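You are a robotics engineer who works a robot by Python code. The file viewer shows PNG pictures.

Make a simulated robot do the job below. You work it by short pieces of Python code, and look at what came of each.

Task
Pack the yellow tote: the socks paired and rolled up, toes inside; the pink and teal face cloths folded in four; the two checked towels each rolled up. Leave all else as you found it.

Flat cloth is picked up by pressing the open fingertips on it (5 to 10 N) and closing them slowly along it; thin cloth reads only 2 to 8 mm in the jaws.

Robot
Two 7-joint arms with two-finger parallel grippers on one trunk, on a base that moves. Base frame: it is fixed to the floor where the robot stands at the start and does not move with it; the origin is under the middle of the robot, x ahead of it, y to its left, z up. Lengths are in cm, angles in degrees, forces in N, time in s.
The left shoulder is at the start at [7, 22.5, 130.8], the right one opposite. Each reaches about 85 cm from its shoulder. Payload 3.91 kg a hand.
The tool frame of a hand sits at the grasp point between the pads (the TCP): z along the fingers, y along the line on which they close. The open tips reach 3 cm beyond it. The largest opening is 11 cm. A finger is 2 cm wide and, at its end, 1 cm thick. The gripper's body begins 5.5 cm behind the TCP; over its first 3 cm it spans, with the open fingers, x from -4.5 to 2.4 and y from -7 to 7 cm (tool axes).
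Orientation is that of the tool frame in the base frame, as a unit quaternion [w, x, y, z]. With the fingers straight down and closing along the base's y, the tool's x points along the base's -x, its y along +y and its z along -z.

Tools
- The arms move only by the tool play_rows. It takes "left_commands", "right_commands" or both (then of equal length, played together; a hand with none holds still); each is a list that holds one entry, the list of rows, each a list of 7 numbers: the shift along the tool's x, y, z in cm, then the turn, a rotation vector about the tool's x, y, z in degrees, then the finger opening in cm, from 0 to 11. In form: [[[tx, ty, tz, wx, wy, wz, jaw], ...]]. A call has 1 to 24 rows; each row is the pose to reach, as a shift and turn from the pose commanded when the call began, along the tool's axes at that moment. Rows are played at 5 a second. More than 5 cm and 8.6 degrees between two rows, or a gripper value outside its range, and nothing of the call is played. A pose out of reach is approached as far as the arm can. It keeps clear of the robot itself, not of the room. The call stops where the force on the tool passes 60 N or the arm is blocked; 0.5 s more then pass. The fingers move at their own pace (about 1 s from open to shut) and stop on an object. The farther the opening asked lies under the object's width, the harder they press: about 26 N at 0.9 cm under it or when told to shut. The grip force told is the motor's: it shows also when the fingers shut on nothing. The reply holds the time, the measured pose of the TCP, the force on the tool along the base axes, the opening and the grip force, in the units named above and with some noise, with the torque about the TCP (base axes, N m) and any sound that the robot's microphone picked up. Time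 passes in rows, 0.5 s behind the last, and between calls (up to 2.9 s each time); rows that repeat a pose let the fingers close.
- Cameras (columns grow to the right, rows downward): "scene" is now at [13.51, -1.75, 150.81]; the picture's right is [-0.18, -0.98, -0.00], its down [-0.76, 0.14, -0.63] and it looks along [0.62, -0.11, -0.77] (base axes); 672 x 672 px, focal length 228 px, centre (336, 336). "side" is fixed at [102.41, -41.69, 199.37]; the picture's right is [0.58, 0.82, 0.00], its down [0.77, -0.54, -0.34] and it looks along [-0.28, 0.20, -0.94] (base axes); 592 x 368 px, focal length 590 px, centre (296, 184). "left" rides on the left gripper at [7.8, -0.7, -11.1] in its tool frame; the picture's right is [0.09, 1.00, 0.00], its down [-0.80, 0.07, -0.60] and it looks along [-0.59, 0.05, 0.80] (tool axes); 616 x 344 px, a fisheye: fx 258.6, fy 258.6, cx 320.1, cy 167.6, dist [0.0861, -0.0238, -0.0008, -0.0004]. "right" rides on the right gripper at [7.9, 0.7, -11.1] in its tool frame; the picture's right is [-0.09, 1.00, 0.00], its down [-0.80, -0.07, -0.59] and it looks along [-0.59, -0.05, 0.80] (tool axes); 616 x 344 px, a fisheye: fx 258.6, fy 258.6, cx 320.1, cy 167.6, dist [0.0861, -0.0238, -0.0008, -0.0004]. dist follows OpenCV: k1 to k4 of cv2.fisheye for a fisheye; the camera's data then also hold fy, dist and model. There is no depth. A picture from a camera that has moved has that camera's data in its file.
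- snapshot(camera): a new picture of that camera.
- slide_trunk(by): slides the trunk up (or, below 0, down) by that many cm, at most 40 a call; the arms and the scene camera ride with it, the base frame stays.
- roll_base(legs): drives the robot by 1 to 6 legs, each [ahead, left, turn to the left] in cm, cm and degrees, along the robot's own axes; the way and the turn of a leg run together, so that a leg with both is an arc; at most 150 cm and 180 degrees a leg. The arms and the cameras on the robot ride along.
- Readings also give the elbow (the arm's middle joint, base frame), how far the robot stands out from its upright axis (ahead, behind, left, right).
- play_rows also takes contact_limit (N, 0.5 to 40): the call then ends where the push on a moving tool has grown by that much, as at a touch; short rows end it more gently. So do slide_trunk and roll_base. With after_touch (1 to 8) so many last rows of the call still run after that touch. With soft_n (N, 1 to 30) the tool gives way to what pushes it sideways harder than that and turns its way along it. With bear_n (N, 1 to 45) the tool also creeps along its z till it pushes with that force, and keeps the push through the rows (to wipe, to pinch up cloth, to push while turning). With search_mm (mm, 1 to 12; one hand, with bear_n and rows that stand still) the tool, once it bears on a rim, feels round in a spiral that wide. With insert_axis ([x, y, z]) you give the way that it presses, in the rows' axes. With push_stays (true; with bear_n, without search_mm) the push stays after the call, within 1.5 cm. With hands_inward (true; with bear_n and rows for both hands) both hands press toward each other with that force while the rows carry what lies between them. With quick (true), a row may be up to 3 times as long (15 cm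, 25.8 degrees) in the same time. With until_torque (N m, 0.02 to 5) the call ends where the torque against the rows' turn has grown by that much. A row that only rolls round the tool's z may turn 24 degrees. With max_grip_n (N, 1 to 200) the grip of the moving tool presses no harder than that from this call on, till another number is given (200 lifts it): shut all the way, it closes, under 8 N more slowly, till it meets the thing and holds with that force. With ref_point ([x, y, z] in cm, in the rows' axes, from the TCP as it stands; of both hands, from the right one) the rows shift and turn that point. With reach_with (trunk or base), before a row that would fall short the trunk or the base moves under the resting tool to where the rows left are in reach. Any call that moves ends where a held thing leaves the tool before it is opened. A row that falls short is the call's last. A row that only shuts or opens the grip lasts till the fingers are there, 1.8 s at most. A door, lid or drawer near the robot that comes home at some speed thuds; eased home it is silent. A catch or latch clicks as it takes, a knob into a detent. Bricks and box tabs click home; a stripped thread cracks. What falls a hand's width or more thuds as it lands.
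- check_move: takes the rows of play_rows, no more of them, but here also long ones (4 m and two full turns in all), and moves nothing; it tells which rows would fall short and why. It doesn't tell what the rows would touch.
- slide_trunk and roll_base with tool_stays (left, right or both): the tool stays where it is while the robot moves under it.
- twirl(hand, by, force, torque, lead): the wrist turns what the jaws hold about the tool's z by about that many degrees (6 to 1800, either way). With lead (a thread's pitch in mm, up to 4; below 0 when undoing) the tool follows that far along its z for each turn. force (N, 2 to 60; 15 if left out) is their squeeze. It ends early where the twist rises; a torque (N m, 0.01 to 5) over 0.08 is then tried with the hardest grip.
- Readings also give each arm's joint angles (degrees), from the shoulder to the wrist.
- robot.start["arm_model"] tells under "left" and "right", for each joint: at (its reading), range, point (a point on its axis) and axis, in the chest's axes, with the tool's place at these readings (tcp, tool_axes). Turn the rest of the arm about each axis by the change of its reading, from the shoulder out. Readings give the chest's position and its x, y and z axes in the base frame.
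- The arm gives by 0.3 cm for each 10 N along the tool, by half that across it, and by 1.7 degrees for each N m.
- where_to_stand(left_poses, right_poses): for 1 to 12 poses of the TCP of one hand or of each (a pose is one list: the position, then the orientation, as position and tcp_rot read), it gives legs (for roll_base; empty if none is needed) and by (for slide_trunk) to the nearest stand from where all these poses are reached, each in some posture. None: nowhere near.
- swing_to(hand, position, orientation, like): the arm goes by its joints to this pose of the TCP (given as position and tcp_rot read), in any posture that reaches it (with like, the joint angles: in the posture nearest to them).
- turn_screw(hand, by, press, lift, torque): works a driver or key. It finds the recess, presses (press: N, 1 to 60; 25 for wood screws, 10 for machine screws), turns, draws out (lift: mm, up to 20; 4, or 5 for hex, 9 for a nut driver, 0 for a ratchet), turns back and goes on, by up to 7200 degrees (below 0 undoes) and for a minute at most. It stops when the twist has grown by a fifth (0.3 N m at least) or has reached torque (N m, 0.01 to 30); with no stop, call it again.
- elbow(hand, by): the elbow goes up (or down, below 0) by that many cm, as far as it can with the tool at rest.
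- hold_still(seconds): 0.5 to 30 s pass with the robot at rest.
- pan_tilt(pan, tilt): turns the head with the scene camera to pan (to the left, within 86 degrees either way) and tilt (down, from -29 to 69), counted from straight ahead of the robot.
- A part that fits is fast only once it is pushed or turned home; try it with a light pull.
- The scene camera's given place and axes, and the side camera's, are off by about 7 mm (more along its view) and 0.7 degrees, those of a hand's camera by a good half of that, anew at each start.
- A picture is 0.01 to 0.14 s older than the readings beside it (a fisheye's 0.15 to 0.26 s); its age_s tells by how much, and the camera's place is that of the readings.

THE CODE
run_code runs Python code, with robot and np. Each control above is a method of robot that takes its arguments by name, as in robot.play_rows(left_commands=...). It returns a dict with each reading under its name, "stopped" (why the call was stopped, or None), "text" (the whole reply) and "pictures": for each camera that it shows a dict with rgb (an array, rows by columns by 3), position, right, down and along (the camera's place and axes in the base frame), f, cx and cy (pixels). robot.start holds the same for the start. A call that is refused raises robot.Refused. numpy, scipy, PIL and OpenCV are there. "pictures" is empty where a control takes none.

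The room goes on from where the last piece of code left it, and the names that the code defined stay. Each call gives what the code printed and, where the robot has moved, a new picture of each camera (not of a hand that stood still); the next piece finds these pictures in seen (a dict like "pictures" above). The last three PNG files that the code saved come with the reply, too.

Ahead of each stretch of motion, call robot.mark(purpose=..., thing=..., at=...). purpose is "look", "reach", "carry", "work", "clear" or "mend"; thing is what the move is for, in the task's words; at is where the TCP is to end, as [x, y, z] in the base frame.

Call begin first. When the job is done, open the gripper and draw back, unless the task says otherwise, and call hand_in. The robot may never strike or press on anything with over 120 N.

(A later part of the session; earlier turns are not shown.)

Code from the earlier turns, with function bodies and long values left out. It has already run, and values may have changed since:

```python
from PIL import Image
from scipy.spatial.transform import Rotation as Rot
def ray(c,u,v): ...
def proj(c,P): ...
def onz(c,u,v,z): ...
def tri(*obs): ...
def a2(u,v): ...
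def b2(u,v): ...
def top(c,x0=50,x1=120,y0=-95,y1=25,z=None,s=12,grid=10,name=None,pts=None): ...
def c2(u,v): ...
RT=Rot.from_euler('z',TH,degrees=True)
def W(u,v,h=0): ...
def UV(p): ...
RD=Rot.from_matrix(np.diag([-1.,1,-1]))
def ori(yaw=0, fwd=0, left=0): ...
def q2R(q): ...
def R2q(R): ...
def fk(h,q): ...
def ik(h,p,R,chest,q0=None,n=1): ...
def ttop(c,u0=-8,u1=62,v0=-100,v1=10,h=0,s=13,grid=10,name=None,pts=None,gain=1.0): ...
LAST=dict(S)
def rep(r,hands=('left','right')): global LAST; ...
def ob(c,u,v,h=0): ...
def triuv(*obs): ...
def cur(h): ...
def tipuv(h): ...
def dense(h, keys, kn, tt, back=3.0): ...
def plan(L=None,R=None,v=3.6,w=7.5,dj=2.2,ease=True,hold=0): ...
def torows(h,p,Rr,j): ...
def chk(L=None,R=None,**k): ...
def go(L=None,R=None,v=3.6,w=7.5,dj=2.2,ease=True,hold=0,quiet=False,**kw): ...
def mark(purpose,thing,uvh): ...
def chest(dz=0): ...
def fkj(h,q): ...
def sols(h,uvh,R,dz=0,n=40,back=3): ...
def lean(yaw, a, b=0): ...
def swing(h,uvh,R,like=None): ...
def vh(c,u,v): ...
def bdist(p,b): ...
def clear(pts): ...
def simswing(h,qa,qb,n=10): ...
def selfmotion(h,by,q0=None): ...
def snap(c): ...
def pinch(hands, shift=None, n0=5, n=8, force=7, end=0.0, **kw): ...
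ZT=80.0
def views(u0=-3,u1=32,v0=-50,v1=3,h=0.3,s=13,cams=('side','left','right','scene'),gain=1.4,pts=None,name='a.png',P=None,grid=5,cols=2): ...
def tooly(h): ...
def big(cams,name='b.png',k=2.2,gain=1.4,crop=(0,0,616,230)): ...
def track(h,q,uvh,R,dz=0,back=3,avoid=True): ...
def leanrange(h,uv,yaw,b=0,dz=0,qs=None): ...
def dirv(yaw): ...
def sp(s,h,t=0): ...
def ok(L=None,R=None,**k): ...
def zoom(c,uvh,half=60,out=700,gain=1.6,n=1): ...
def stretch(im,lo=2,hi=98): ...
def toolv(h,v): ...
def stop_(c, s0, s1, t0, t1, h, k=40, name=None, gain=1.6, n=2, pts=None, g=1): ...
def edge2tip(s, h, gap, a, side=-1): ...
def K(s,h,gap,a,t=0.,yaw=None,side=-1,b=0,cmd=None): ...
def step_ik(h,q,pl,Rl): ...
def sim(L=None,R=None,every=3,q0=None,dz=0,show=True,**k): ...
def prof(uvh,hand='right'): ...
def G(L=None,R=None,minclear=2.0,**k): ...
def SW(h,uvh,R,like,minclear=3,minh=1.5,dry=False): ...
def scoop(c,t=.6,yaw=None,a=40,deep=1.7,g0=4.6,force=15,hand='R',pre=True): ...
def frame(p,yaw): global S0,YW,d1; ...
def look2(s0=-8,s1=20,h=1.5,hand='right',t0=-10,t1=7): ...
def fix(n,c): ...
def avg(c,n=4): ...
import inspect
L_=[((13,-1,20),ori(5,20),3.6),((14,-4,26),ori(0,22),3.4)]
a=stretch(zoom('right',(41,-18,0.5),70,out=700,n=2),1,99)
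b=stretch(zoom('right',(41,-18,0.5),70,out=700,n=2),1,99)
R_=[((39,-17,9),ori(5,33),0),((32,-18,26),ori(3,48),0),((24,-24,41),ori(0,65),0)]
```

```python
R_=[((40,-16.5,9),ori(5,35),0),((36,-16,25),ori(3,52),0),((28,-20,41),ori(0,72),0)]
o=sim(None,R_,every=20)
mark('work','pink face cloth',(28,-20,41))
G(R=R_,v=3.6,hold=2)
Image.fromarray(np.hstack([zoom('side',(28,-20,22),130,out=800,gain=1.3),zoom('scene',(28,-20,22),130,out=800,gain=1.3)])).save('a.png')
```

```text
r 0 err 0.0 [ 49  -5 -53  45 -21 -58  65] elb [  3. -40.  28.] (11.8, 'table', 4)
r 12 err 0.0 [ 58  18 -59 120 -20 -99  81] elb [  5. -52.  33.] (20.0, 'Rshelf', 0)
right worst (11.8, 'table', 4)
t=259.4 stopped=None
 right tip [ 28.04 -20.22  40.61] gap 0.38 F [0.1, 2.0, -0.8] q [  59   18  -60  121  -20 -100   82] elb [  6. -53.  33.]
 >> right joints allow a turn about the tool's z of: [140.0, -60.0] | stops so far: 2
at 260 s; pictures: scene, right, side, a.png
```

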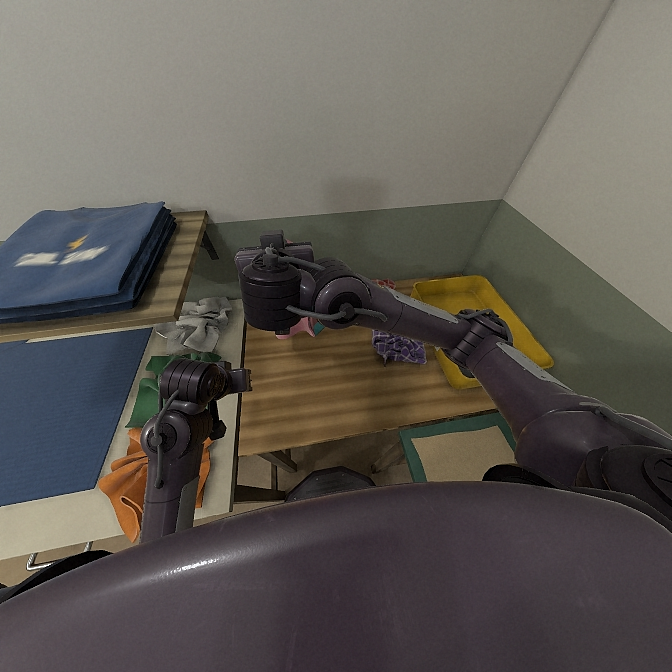

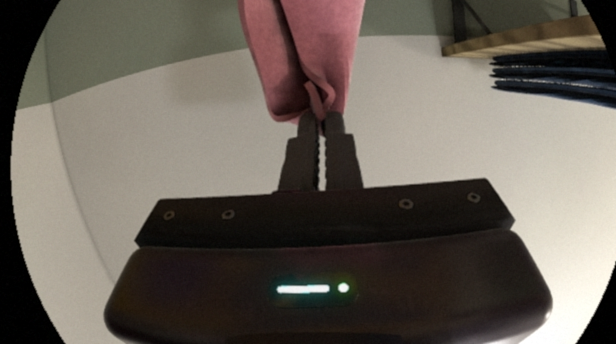

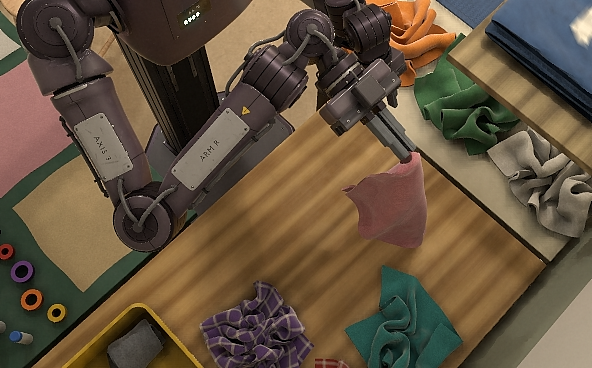

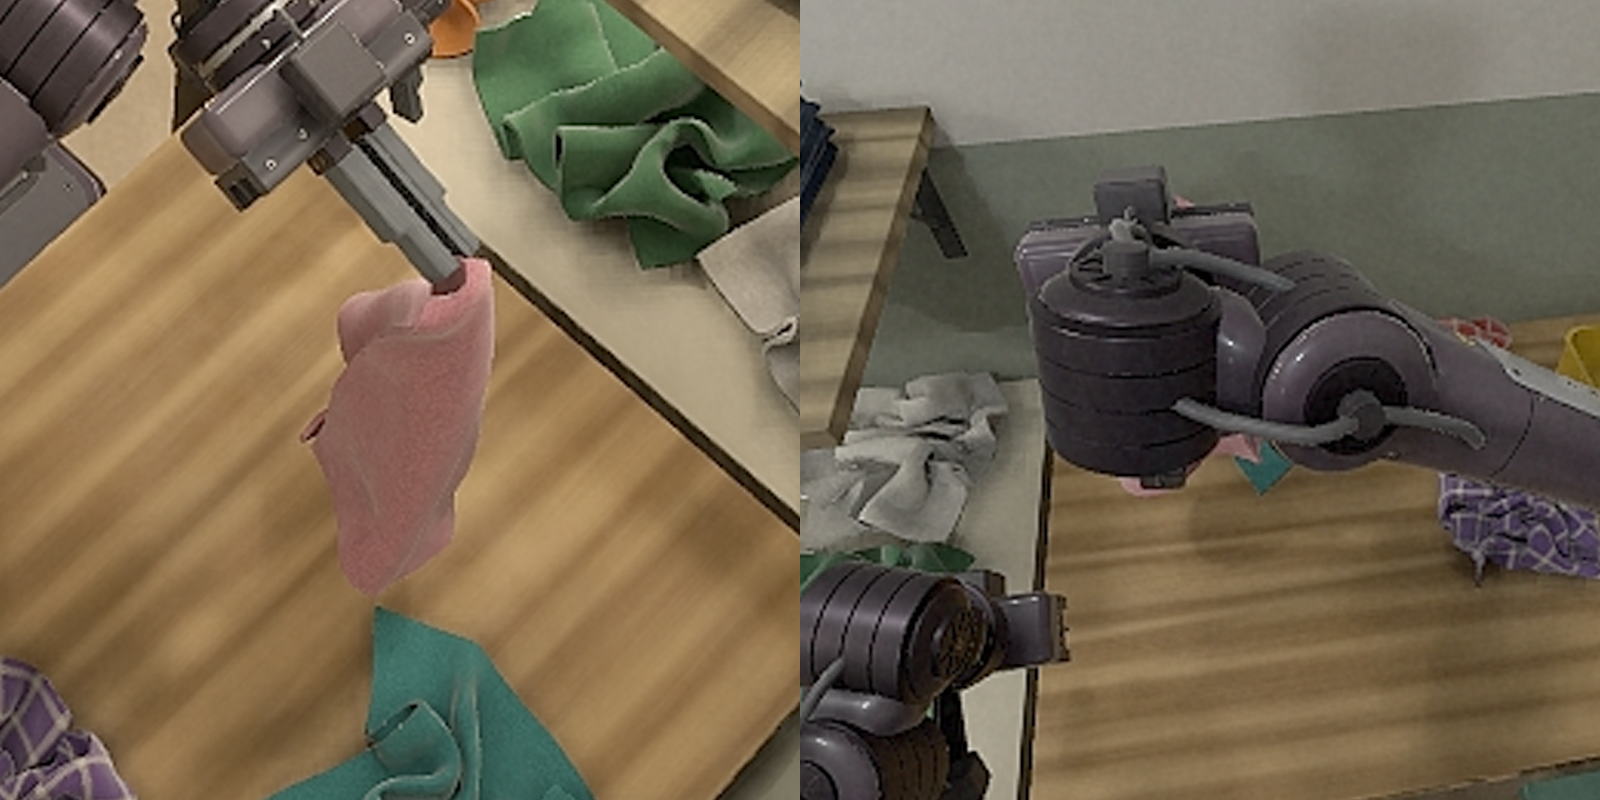

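```python
P={c:avg(c,2) for c in ('side','left','right','scene')}
Image.fromarray(np.hstack([zoom('side',(30,-20,22),90,out=800,gain=1.3,n=2),stretch(zoom('left',(30,-20,12),110,out=800,gain=1.3,n=2),1,99)])).save('a.png')
big([P['right'],P['left']],name='b.png',k=2,crop=(0,0,616,344))
```

```text
Traceback (most recent call last):
  File "code100", line 3, in <module>
    big([P['right'],P['left']],name='b.png',k=2,crop=(0,0,616,344))
    ~~~^^^^^^^^^^^^^^^^^^^^^^^^^^^^^^^^^^^^^^^^^^^^^^^^^^^^^^^^^^^^
  File "code28", line 9, in big
    im=snap(c)['rgb'][crop[1]:crop[3],crop[0]:crop[2]]
       ~~~~^^^
  File "code24", line 2, in snap
    def snap(c): return robot.snapshot(camera=c)['pictures'][c]
                        ~~~~~~~~~~~~~~^^^^^^^^^^
Refused: Expecting value: line 1 column 200001 (char 200000)
at 266 s; pictures: a.png
```

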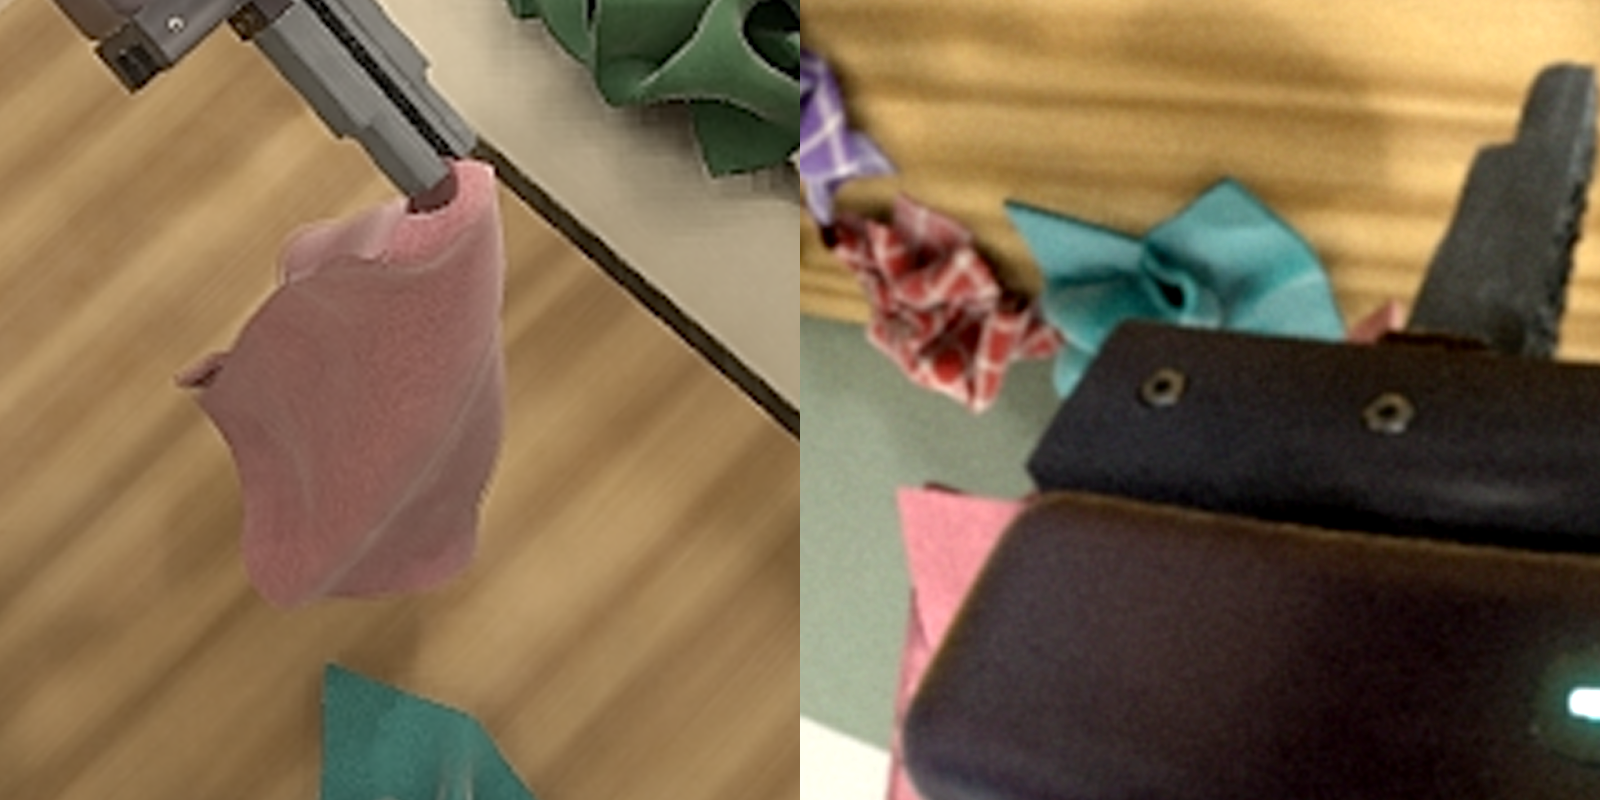

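```python
big(['right','left'],name='b.png',k=2,crop=(0,0,616,344))
Image.fromarray(stretch(zoom('scene',(28,-20,15),60,out=800,gain=1.3,n=2),1,99)).save('a.png')
```

```text
at 266 s; pictures: b.png, a.png
```

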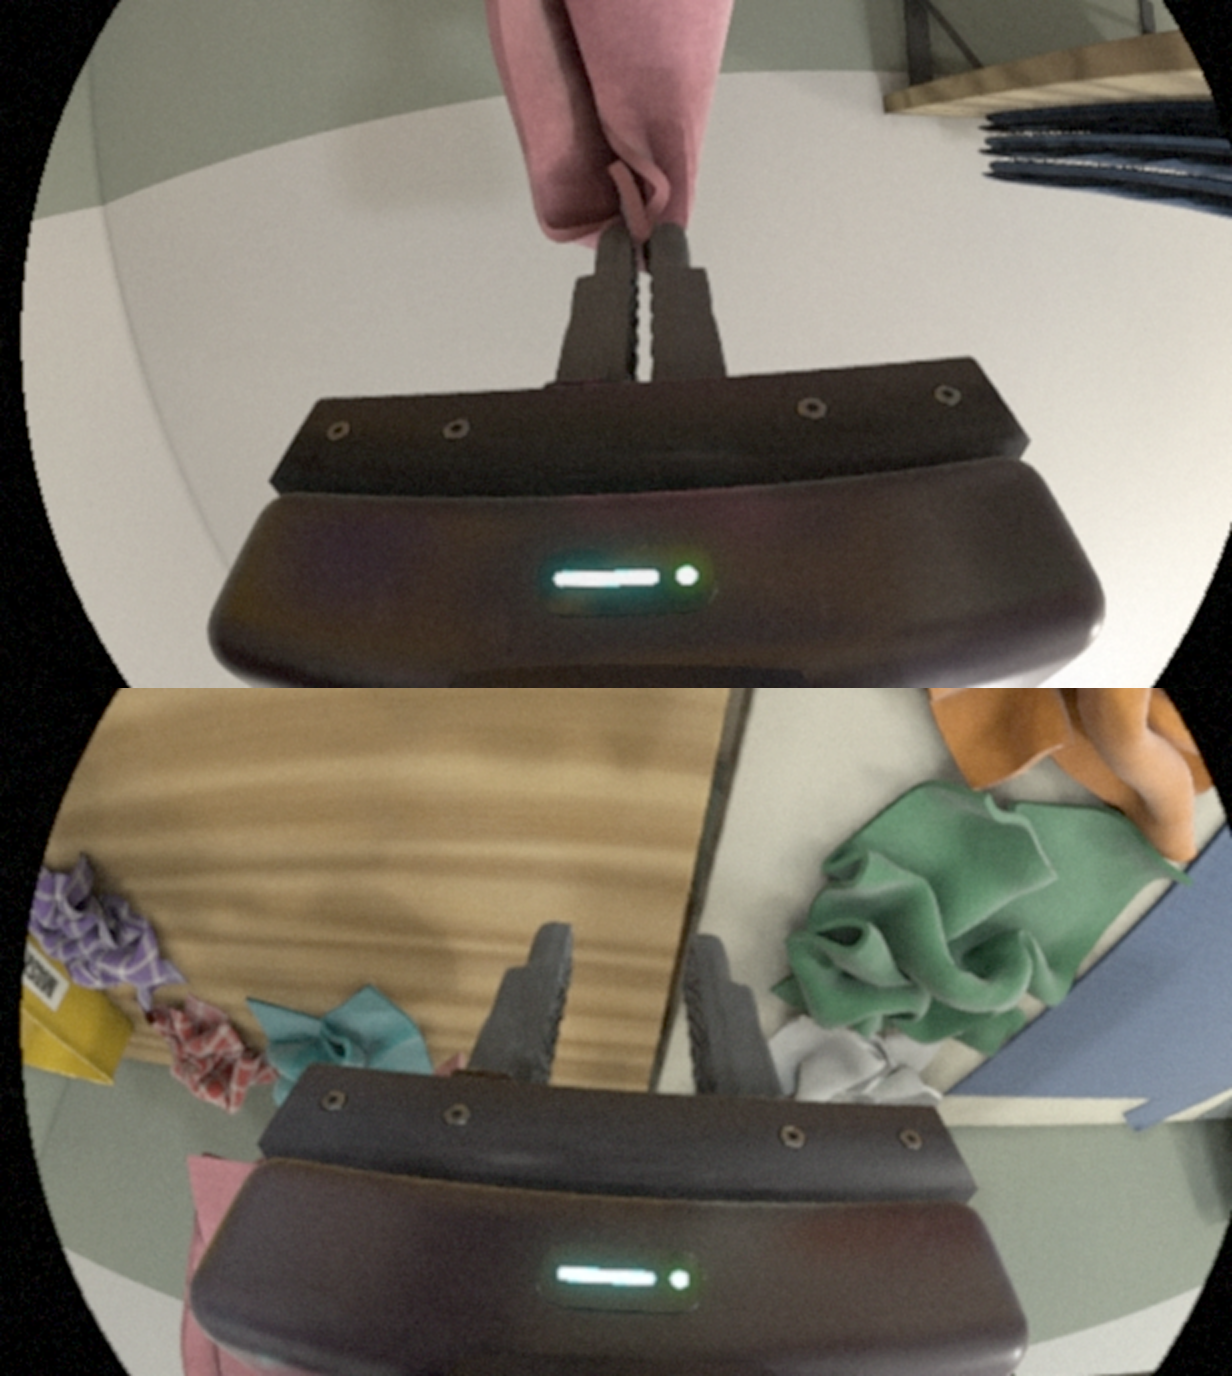

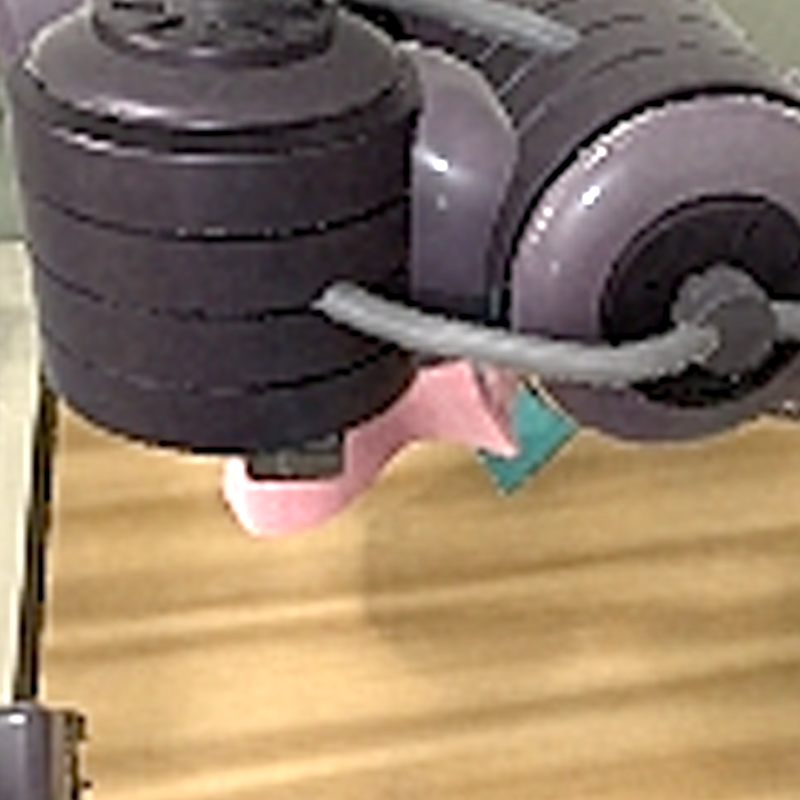

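```python
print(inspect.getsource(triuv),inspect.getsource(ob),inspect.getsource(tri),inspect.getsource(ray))
def zpx(c,uvh,half,out,xy):
    cc=fix(c,snap(c));p=proj(cc,W(*uvh));k=out/(2*half)
    return (cc,p[0]+(xy[0]-out/2)/k,p[1]+(xy[1]-out/2)/k)
o1=zpx('side',(30,-20,22),90,800,(178,381));o2=zpx('left',(30,-20,12),110,800,(98,487));o3=zpx('scene',(28,-20,15),60,800,(517,452))
print(triuv(o1,o2,o3));print(triuv(o1,o2));print(triuv(o2,o3))
o4=zpx('left',(30,-20,12),110,800,(595,300));print(UV(onz(*o4,ZT+3)),UV(onz(*o4,ZT+6)))
```

```text
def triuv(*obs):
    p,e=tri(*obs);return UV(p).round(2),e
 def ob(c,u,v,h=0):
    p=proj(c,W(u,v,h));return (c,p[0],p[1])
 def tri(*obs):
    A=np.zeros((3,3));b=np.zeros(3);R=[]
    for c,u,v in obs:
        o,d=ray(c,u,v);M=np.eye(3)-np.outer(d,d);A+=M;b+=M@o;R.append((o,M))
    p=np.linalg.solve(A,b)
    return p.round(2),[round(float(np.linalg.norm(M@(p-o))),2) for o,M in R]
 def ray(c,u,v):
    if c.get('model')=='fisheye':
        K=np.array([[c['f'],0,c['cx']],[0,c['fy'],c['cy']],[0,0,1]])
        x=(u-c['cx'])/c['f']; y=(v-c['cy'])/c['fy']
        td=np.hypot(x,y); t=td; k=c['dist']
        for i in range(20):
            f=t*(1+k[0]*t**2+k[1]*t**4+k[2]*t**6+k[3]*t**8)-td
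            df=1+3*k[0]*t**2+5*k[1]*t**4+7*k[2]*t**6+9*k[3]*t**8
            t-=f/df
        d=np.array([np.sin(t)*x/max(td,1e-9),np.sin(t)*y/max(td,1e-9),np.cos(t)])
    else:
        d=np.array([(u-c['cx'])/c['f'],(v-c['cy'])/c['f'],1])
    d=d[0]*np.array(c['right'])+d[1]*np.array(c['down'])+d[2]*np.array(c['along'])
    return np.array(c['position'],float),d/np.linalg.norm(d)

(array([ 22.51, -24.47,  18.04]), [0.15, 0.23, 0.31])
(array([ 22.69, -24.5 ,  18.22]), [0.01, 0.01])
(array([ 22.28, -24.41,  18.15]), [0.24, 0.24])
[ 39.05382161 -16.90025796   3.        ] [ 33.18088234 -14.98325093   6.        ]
at 266 s; pictures: none, as the robot has not moved
```

```python
def oa(az,f,roll=0): return RT*Rot.from_euler('z',az,degrees=True)*Rot.from_euler('y',-f,degrees=True)*RD*Rot.from_euler('z',roll,degrees=True)
print((oa(0,30).inv()*ori(0,30)).magnitude())
L_=[((14,-9,13),oa(-20,50),3.4),((15,-17,15),oa(-40,80),3.4)]
print(ok(L_,None)); o=sim(L_,None,every=3)
```

```text
0.0
11 rows: every row is in reach
l 0 err 0.0 [-19   5  -7 136 -10 -91  17] elb [-28.   2.  18.] (8.9, 'Lshelf', 4)
l 3 err 0.0 [-34   4  -4 140 -17 -64   9] elb [-35.   2.  21.] (12.9, 'Lshelf', 4)
l 6 err 0.0 [-40   6   0 137 -27 -35  10] elb [-38.   3.  23.] (15.5, 'Lshelf', 4)
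l 9 err 0.0 [-37   9  -1 127 -33  -9   6] elb [-36.   5.  22.] (13.4, 'table', 4)
l 10 err 0.0 [-36   9  -2 126 -34  -6   5] elb [-36.   5.  22.] (12.9, 'table', 4)
left worst (8.9, 'Lshelf', 4)
at 266 s; pictures: scene, side
```

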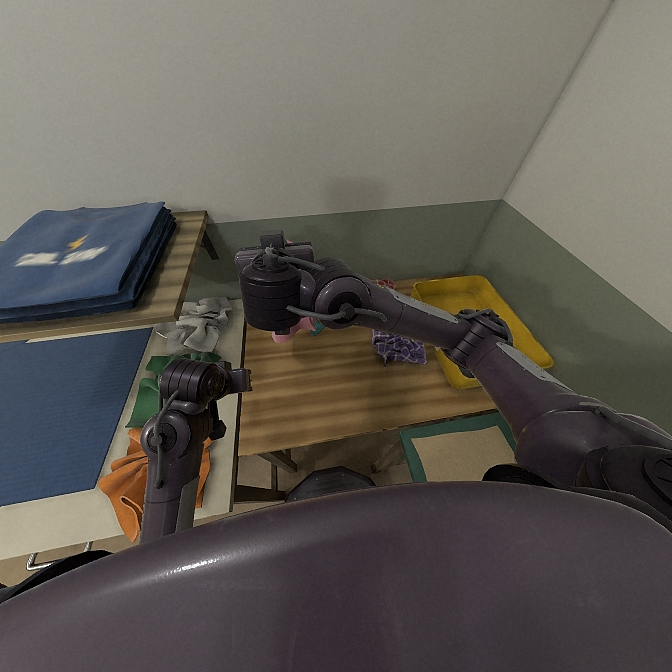

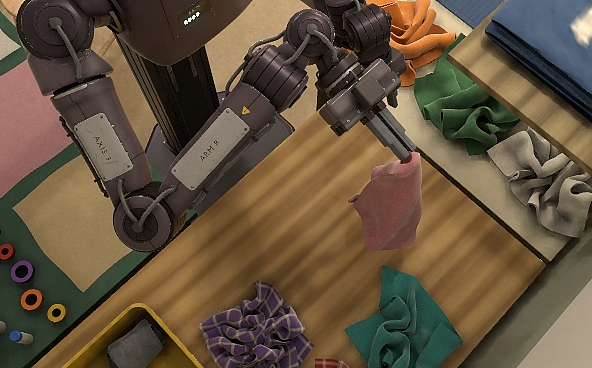

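```python
def along(o,cam,half,ctr,out,hs):
    p,d=ray(*o);res=[]
    pc=proj(cam,W(*ctr));k=out/(2*half)
    for h in hs:
        P=p+d*(ZT+h-p[2])/d[2];q=proj(cam,P);res.append((UV(P).round(1).tolist(),((q-pc)*k+out/2).round().astype(int).tolist()))
    return res
cl=snap('left')
for xy in [(470,445),(420,440),(380,470),(330,520),(260,532),(225,490)]:
    o=zpx('scene',(28,-20,15),60,800,xy);print(xy,along(o,cl,110,(30,-20,12),800,[18,16,14,12,9,6]))
```

```text
(470, 445) [([22.8, -22.8, 18.0], [150, 491]), ([24.3, -22.7, 16.0], [204, 441]), ([25.9, -22.7, 14.0], [253, 397]), ([27.4, -22.6, 12.0], [297, 358]), ([29.6, -22.6, 9.0], [355, 309]), ([31.9, -22.5, 6.0], [404, 268])]
(420, 440) [([23.4, -20.8, 18.0], [219, 510]), ([24.9, -20.7, 16.0], [272, 459]), ([26.5, -20.6, 14.0], [320, 414]), ([28.0, -20.5, 12.0], [363, 374]), ([30.3, -20.3, 9.0], [419, 324]), ([32.7, -20.1, 6.0], [466, 283])]
(380, 470) [([22.2, -19.2, 18.0], [247, 506]), ([23.7, -19.0, 16.0], [303, 451]), ([25.2, -18.8, 14.0], [354, 404]), ([26.7, -18.6, 12.0], [398, 362]), ([28.9, -18.3, 9.0], [456, 310]), ([31.2, -18.0, 6.0], [505, 267])]
(330, 520) [([20.2, -17.1, 18.0], [275, 493]), ([21.6, -16.9, 16.0], [337, 432]), ([23.0, -16.6, 14.0], [392, 380]), ([24.4, -16.3, 12.0], [441, 336]), ([26.5, -15.9, 9.0], [502, 280]), ([28.6, -15.5, 6.0], [553, 236])]
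(260, 532) [([20.1, -14.5, 18.0], [378, 509]), ([21.5, -14.1, 16.0], [440, 445]), ([22.9, -13.7, 14.0], [493, 390]), ([24.3, -13.3, 12.0], [540, 344]), ([26.4, -12.8, 9.0], [598, 286]), ([28.5, -12.2, 6.0], [646, 241])]
(225, 490) [([22.3, -13.2, 18.0], [469, 544]), ([23.8, -12.8, 16.0], [523, 482]), ([25.3, -12.3, 14.0], [569, 430]), ([26.8, -11.9, 12.0], [609, 385]), ([29.0, -11.2, 9.0], [660, 329]), ([31.2, -10.6, 6.0], [701, 284])]
at 266 s; pictures: none, as the robot has not moved
```

```python
R_=[((24,-27,39),oa(5,72),0),((22.5,-31,35),oa(8,70),0),((24,-28,30),oa(8,68),0),((28,-20,22),oa(5,62),0)]
print(ok(None,R_)); o=sim(None,R_,every=2,v=2.4)
```

```text
11 rows: every row is in reach
r 0 err 0.0 [ 56  21 -58 123 -20 -98  80] elb [  5. -54.  32.] (19.6, 'Rshelf', 0)
r 2 err 0.0 [ 48  29 -53 133 -19 -95  76] elb [  1. -58.  30.] (17.5, 'tote', 1)
r 4 err 0.0 [ 37  38 -45 141 -17 -87  72] elb [ -4. -62.  28.] (14.2, 'Rshelf', 0)
r 6 err 0.0 [ 34  49 -47 144 -17 -79  77] elb [ -7. -66.  31.] (10.5, 'Rshelf', 0)
r 8 err 0.0 [ 57  50 -73 137 -19 -79  95] elb [ -2. -66.  36.] (13.6, 'Rshelf', 0)
r 10 err 0.0 [ 66  43 -85 130 -17 -80 101] elb [  2. -64.  38.] (16.2, 'Rshelf', 0)
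r 12 err 0.0 [ 65  35 -87 121 -17 -81 102] elb [  4. -60.  36.] (17.9, 'Rshelf', 0)
r 14 err 0.0 [ 62  29 -86 114 -17 -81 101] elb [  5. -57.  34.] (18.8, 'Lshelf', 4)
right worst (10.5, 'Rshelf', 0)
at 266 s; pictures: scene, side
```

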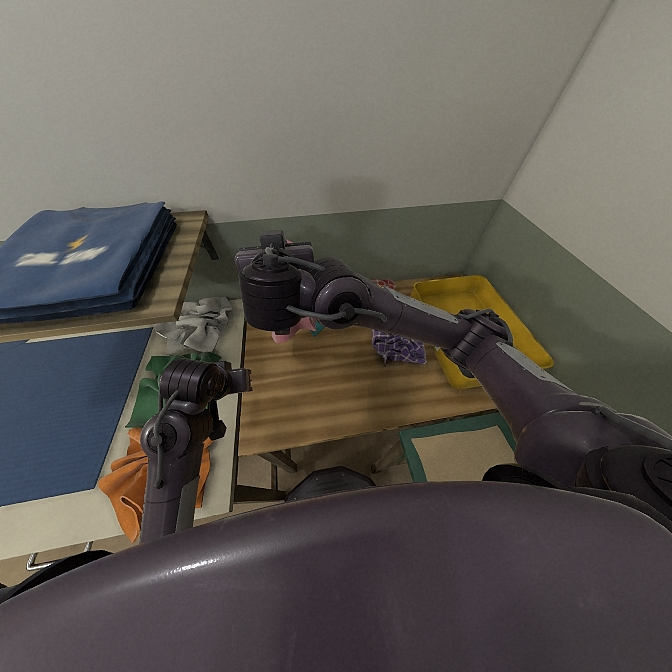

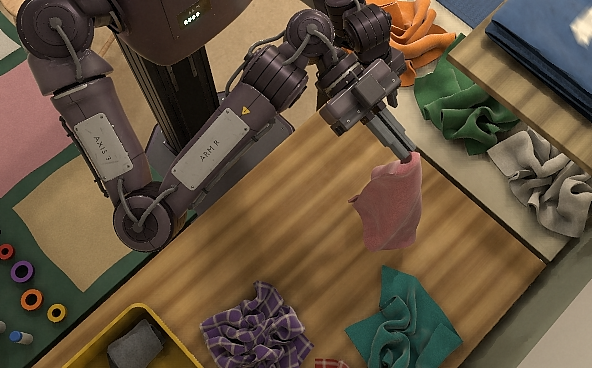

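```python
R_=[((26,-26,39),oa(4,72),0),((25,-29,35.5),oa(6,70),0),((26.5,-26.5,30.5),oa(6,68),0),((31.5,-18.5,21),oa(4,62),0)]
o=sim(None,R_,every=20,v=2.2)
mark('work','pink face cloth',(31.5,-18.5,21))
G(R=R_,v=2.2,hold=1)
Image.fromarray(np.hstack([zoom('side',(30,-20,8),100,out=800,gain=1.3,n=2),stretch(zoom('left',(26,-20,3),130,out=800,gain=1.3,n=2),1,99)])).save('a.png')
```

```text
r 0 err 0.0 [ 56  21 -58 123 -20 -98  80] elb [  5. -54.  32.] (19.5, 'Rshelf', 0)
r 14 err 0.0 [ 63  24 -87 105 -15 -78 100] elb [  6. -55.  34.] (16.4, 'Lshelf', 4)
right worst (13.6, 'Rshelf', 0)
t=269.1 stopped=None
 right tip [ 31.45 -18.47  21.04] gap 0.38 F [0.7, 0.1, 0.5] q [ 64  24 -87 106 -13 -78  99] elb [  6. -55.  34.]
 >> right joints allow a turn about the tool's z of: [190.0, -270.0] | stops so far: 2
at 270 s; pictures: scene, right, side, a.png
```

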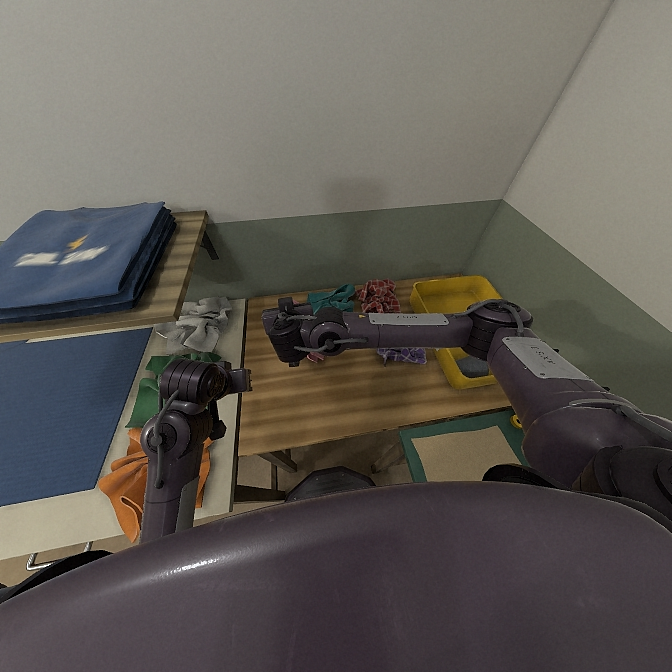

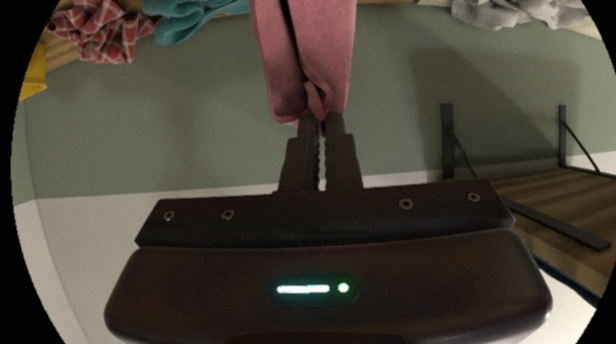

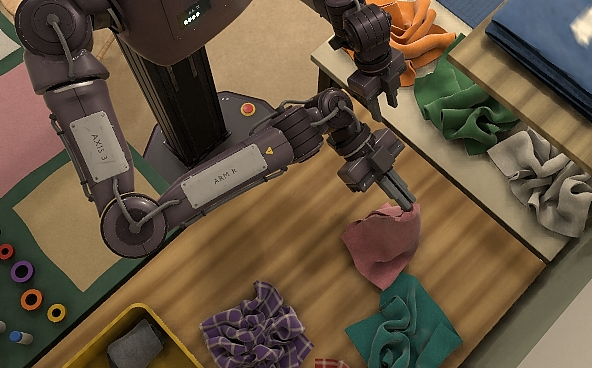

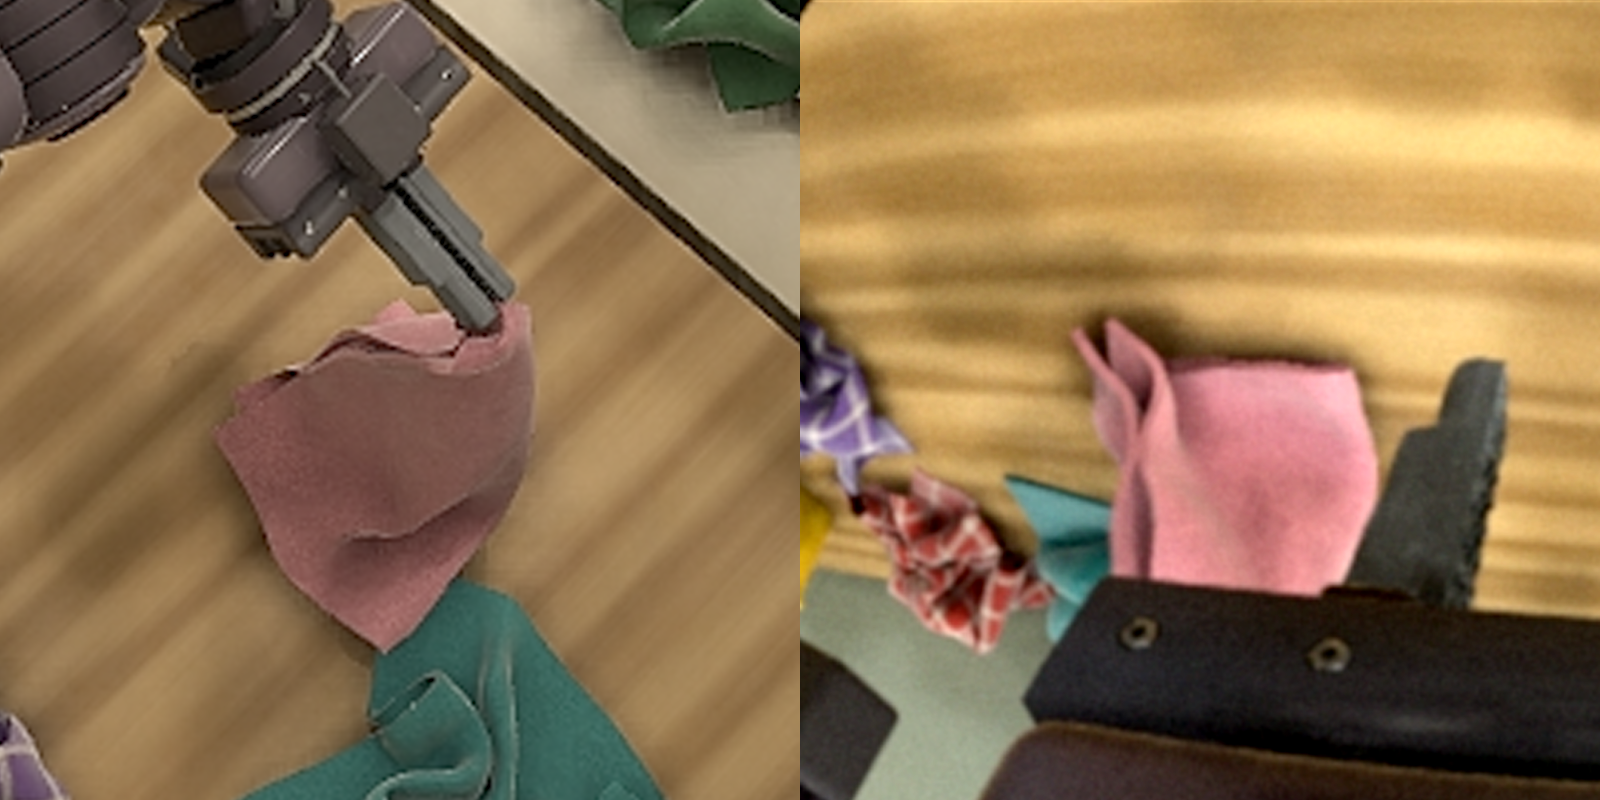

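```python
R_=[((29.5,-12,15),oa(8,57),0),((25.5,-4,6),oa(12,48),0),((24.5,-1.5,2.5),oa(14,44),0)]
L_=[((11,5,14),ori(0,22),3.4),((9,12,16),ori(0,22),3.4),((8.5,13,16.5),ori(0,22),3.4)]
o=sim(L_,R_,every=20,v=2.2)
mark('work','pink face cloth',(24.5,-1.5,2.5))
G(L_,R_,v=2.2,hold=1)
Image.fromarray(np.hstack([zoom('side',(27,-18,2),100,out=800,gain=1.3,n=2),stretch(zoom('scene',(26,-20,1),70,out=800,gain=1.3,n=2),1,99)])).save('a.png')
```

```text
l 0 err 0.0 [-17   3  -5 135  -9 -96  15] elb [-27.   2.  18.] (8.0, 'Lshelf', 4)
l 13 err 0.0 [ -15   -2   20  142   35 -109  -51] elb [-26.   0.  17.] (11.7, 'Lstack', 4)
left worst (8.0, 'Lshelf', 4)
r 0 err 0.0 [ 64  23 -88 105 -13 -78  99] elb [  6. -55.  34.] (15.9, 'Lshelf', 4)
r 13 err 0.0 [ 50  -7 -92  68 -15 -64  97] elb [  3. -39.  28.] (9.4, 'table', 4)
right worst (9.4, 'table', 4)
Traceback (most recent call last):
  File "code107", line 5, in <module>
    G(L_,R_,v=2.2,hold=1)
    ~^^^^^^^^^^^^^^^^^^^^
  File "code52", line 5, in G
    if 'every row is in reach' not in t: raise RuntimeError(t)
                                         ^^^^^^^^^^^^^^^^^^^^^
RuntimeError: 15 rows: left hand would fall short: row 2, 3, 4, 5, 6, 7, 8 (row 2: the arm would meet the robot's body; short by 2.0 cm and 0.0 degrees; another posture of the arm reaches the last pose)
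right hand would fall short: row 7 (row 7: the arm would meet the other arm; short by 0.6 cm and 0.0 degrees; no clear posture reaches the last pose from here; it does with the base 7.1 cm ahead and 7.1 to the left; it does with the tool turned by [6.0, 26.0, 15.0] degrees about the base axes)
at 270 s; pictures: scene, side
```

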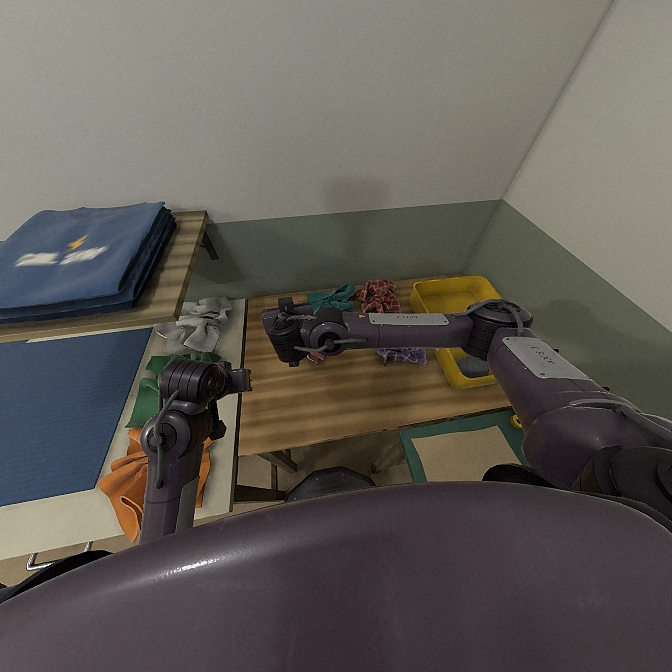

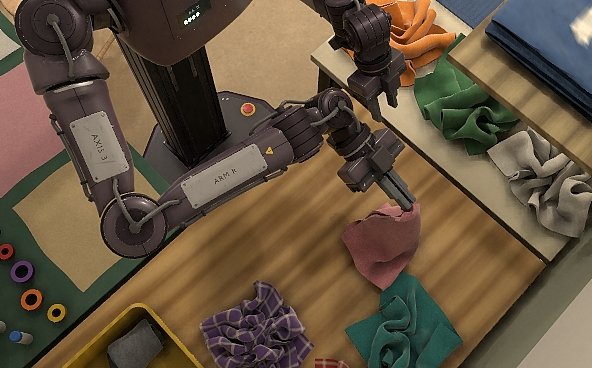

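```python
for Lk in ([((14,5,12),oa(-12,24),3.4),((13.5,9,12),oa(-22,27),3.4),((13.5,9.5,12),oa(-25,28),3.4)],):
    print(ok(Lk,R_,v=2.2)); o=sim(Lk,None,every=20,v=2.2)
```

```text
14 rows: left hand would fall short: row 3, 4 (row 3: the arm would meet the robot's body; short by 0.9 cm and 1.0 degrees; another posture of the arm reaches the last pose)
l 0 err 0.0 [-17   2  -4 135  -9 -95  13] elb [-27.   1.  18.] (7.6, 'Lshelf', 4)
l 7 err 0.0 [  -7   -2   15  128   64 -110 -100] elb [-21.  -0.  17.] (8.3, 'Lshelf', 4)
left worst (6.9, 'Lshelf', 4)
at 270 s; pictures: scene, side
```

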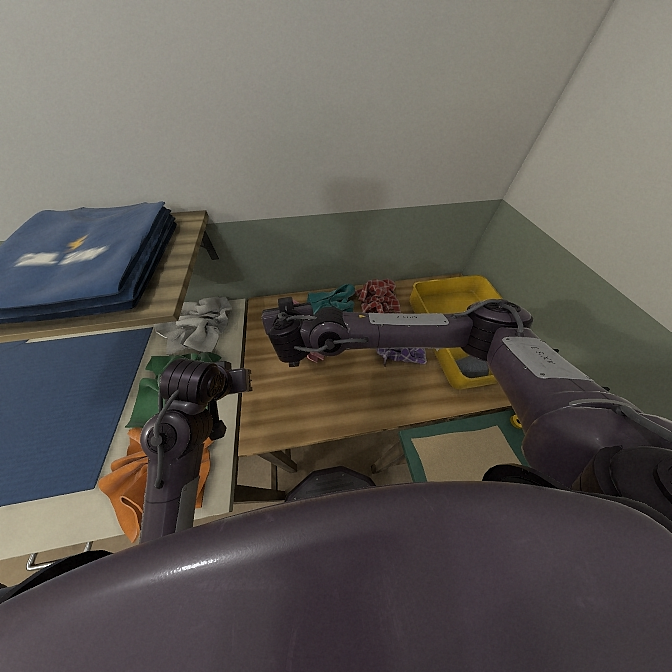

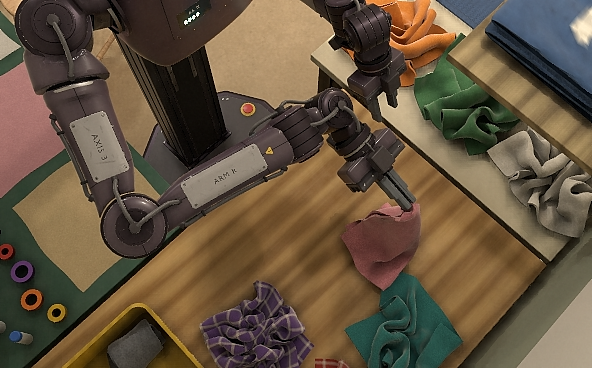

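```python
for Lk in ([((15,5,13),oa(5,32),3.4),((15,11,13),oa(10,40),3.4),((15,12,13),oa(12,42),3.4)],
           [((16,5,13),oa(0,35),3.4),((17,10,13),oa(0,42),3.4),((17,11,13),oa(0,44),3.4)]):
    print(ok(Lk,R_,v=2.2)); o=sim(Lk,None,every=20,v=2.2)
```

```text
13 rows: left hand would fall short: row 5, 7, 8, 9, 10, 11, 12, 13 (row 5: the arm would meet the robot's body; short by 0.7 cm and 1.0 degrees; another posture of the arm reaches the last pose)
l 0 err 0.0 [-17   4  -5 135  -9 -95  16] elb [-27.   2.  18.] (7.8, 'Lshelf', 4)
l 8 err 2.5 [ -9  -2   3 133  84 -82 -77] elb [-22.  -0.  17.] (9.1, 'Lshelf', 4)
left worst (7.5, 'Lshelf', 4)
13 rows: left hand would fall short: row 4, 6, 7, 8, 9, 10, 11, 12, 13 (row 4: the arm would meet the robot's body; short by 1.6 cm and 2.0 degrees; another posture of the arm reaches the last pose)
l 0 err 0.0 [-18   4  -5 135  -9 -94  15] elb [-27.   2.  18.] (7.8, 'Lshelf', 4)
l 7 err 3.3 [ -3  -2   8 129  84 -94 -92] elb [-20.  -0.  17.] (7.5, 'Lshelf', 4)
left worst (7.4, 'Lshelf', 4)
at 270 s; pictures: scene, side
```

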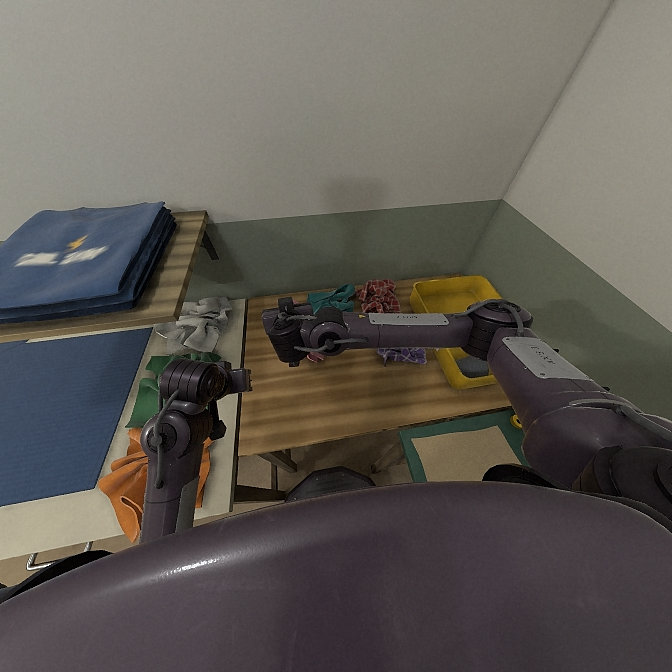

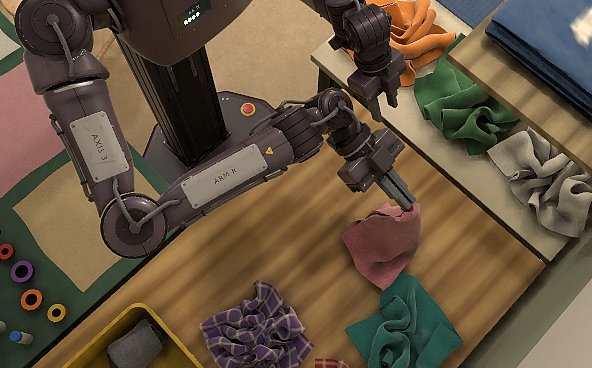

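```python
for x in sols('left',(15,8,13),oa(-20,30),n=30)[:14]: print(round(x[0]),x[1].round().astype(int),x[2][3].round(),clear(x[2]))
```

```text
14 [-40  78  25 130 -53 -21  92] [-22.  30.  42.] (7.4, 'Lshelf', 4)
14 [-22  59  18 129 -70 -28  85] [-24.  26.  32.] (7.4, 'Lshelf', 4)
14 [-49  81  32 130 -50 -20  93] [-22.  30.  43.] (7.4, 'Lshelf', 4)
14 [-51  82  34 130 -49 -20  94] [-22.  30.  43.] (7.4, 'Lshelf', 4)
13 [ 71  94 -92 131 -43 -18  96] [-20.  30.  47.] (7.4, 'Lshelf', 4)
13 [ 59  94 -80 131 -42 -18  97] [-20.  30.  47.] (7.4, 'Lshelf', 4)
13 [ 50  95 -72 131 -41 -18  97] [-20.  30.  48.] (7.4, 'Lshelf', 4)
13 [ 48  95 -69 131 -41 -18  97] [-20.  30.  48.] (7.4, 'Lshelf', 4)
13 [ 27  96 -50 131 -39 -17  98] [-20.  30.  49.] (7.4, 'Lshelf', 4)
12 [-23 122 -16 132 -13 -13 110] [-12.  26.  60.] (7.4, 'Lshelf', 4)
12 [-25 126 -16 132  -8 -13 112] [-11.  25.  62.] (7.4, 'Lshelf', 4)
3 [-16  48  20 127 -81 -33  82] [-23.  23.  27.] (7.4, 'Lshelf', 4)
1 [-65  84  46 131 -47 -19  95] [-21.  30.  45.] (7.4, 'Lshelf', 4)
0 [ 130   99 -147  130  -49  -20   93] [-22.  30.  43.] (7.4, 'Lshelf', 4)
at 270 s; pictures: none, as the robot has not moved
```

```python
for x in sols('left',(14,7,14),oa(-10,28),n=30)[:14]: print(round(x[0]),x[1].round().astype(int),x[2][3].round(),clear(x[2]))
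q=SW('left',(14,7,14),oa(-10,28),[-22,62,18,132,-62,-32,85],dry=True)
```

```text
9 [-31  85  16 135 -56 -27 112] [-19.  30.  44.] (8.2, 'Lshelf', 4)
9 [-35  86  19 135 -55 -26 113] [-19.  30.  45.] (8.2, 'Lshelf', 4)
9 [-48  88  32 135 -53 -26 113] [-19.  30.  45.] (8.2, 'Lshelf', 4)
9 [  91   91 -108  135  -52  -25  114] [-19.  30.  46.] (8.1, 'Lshelf', 4)
9 [ 75  91 -92 135 -52 -25 114] [-19.  30.  46.] (8.1, 'Lshelf', 4)
9 [ 61  91 -78 135 -52 -25 114] [-19.  30.  46.] (8.1, 'Lshelf', 4)
9 [ 28  92 -46 135 -51 -25 114] [-18.  30.  47.] (8.2, 'Lshelf', 4)
9 [  7  93 -25 135 -50 -25 115] [-18.  30.  48.] (8.2, 'Lshelf', 4)
8 [-24 122  -8 136 -23 -19 126] [-12.  26.  60.] (8.2, 'Lshelf', 4)
7 [-26 131 -10 137 -15 -19 130] [-10.  23.  63.] (8.2, 'Lshelf', 4)
5 [ 126   92 -142  135  -53  -26  114] [-19.  30.  46.] (8.1, 'Lshelf', 4)
3 [-13  57  12 133 -81 -36 104] [-22.  26.  31.] (8.2, 'Lshelf', 4)
2 [-64  88  48 135 -53 -26 114] [-19.  30.  46.] (8.2, 'Lshelf', 4)
0 [-31 147 -14 137   0 -18 136] [-6. 17. 67.] (8.2, 'Lshelf', 4)
swing q [-16.  67.  10. 134. -72. -32. 107.] err 0.02 (6.4, 'Lshelf', 4) tips [[13.7, -3.8, 12.1], [17.4, 0.0, 13.3], [19.5, 1.7, 14.6], [19.6, 2.5, 15.0], [17.6, 3.9, 14.4], [14.0, 7.0, 14.0]]
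at 270 s; pictures: none, as the robot has not moved
```

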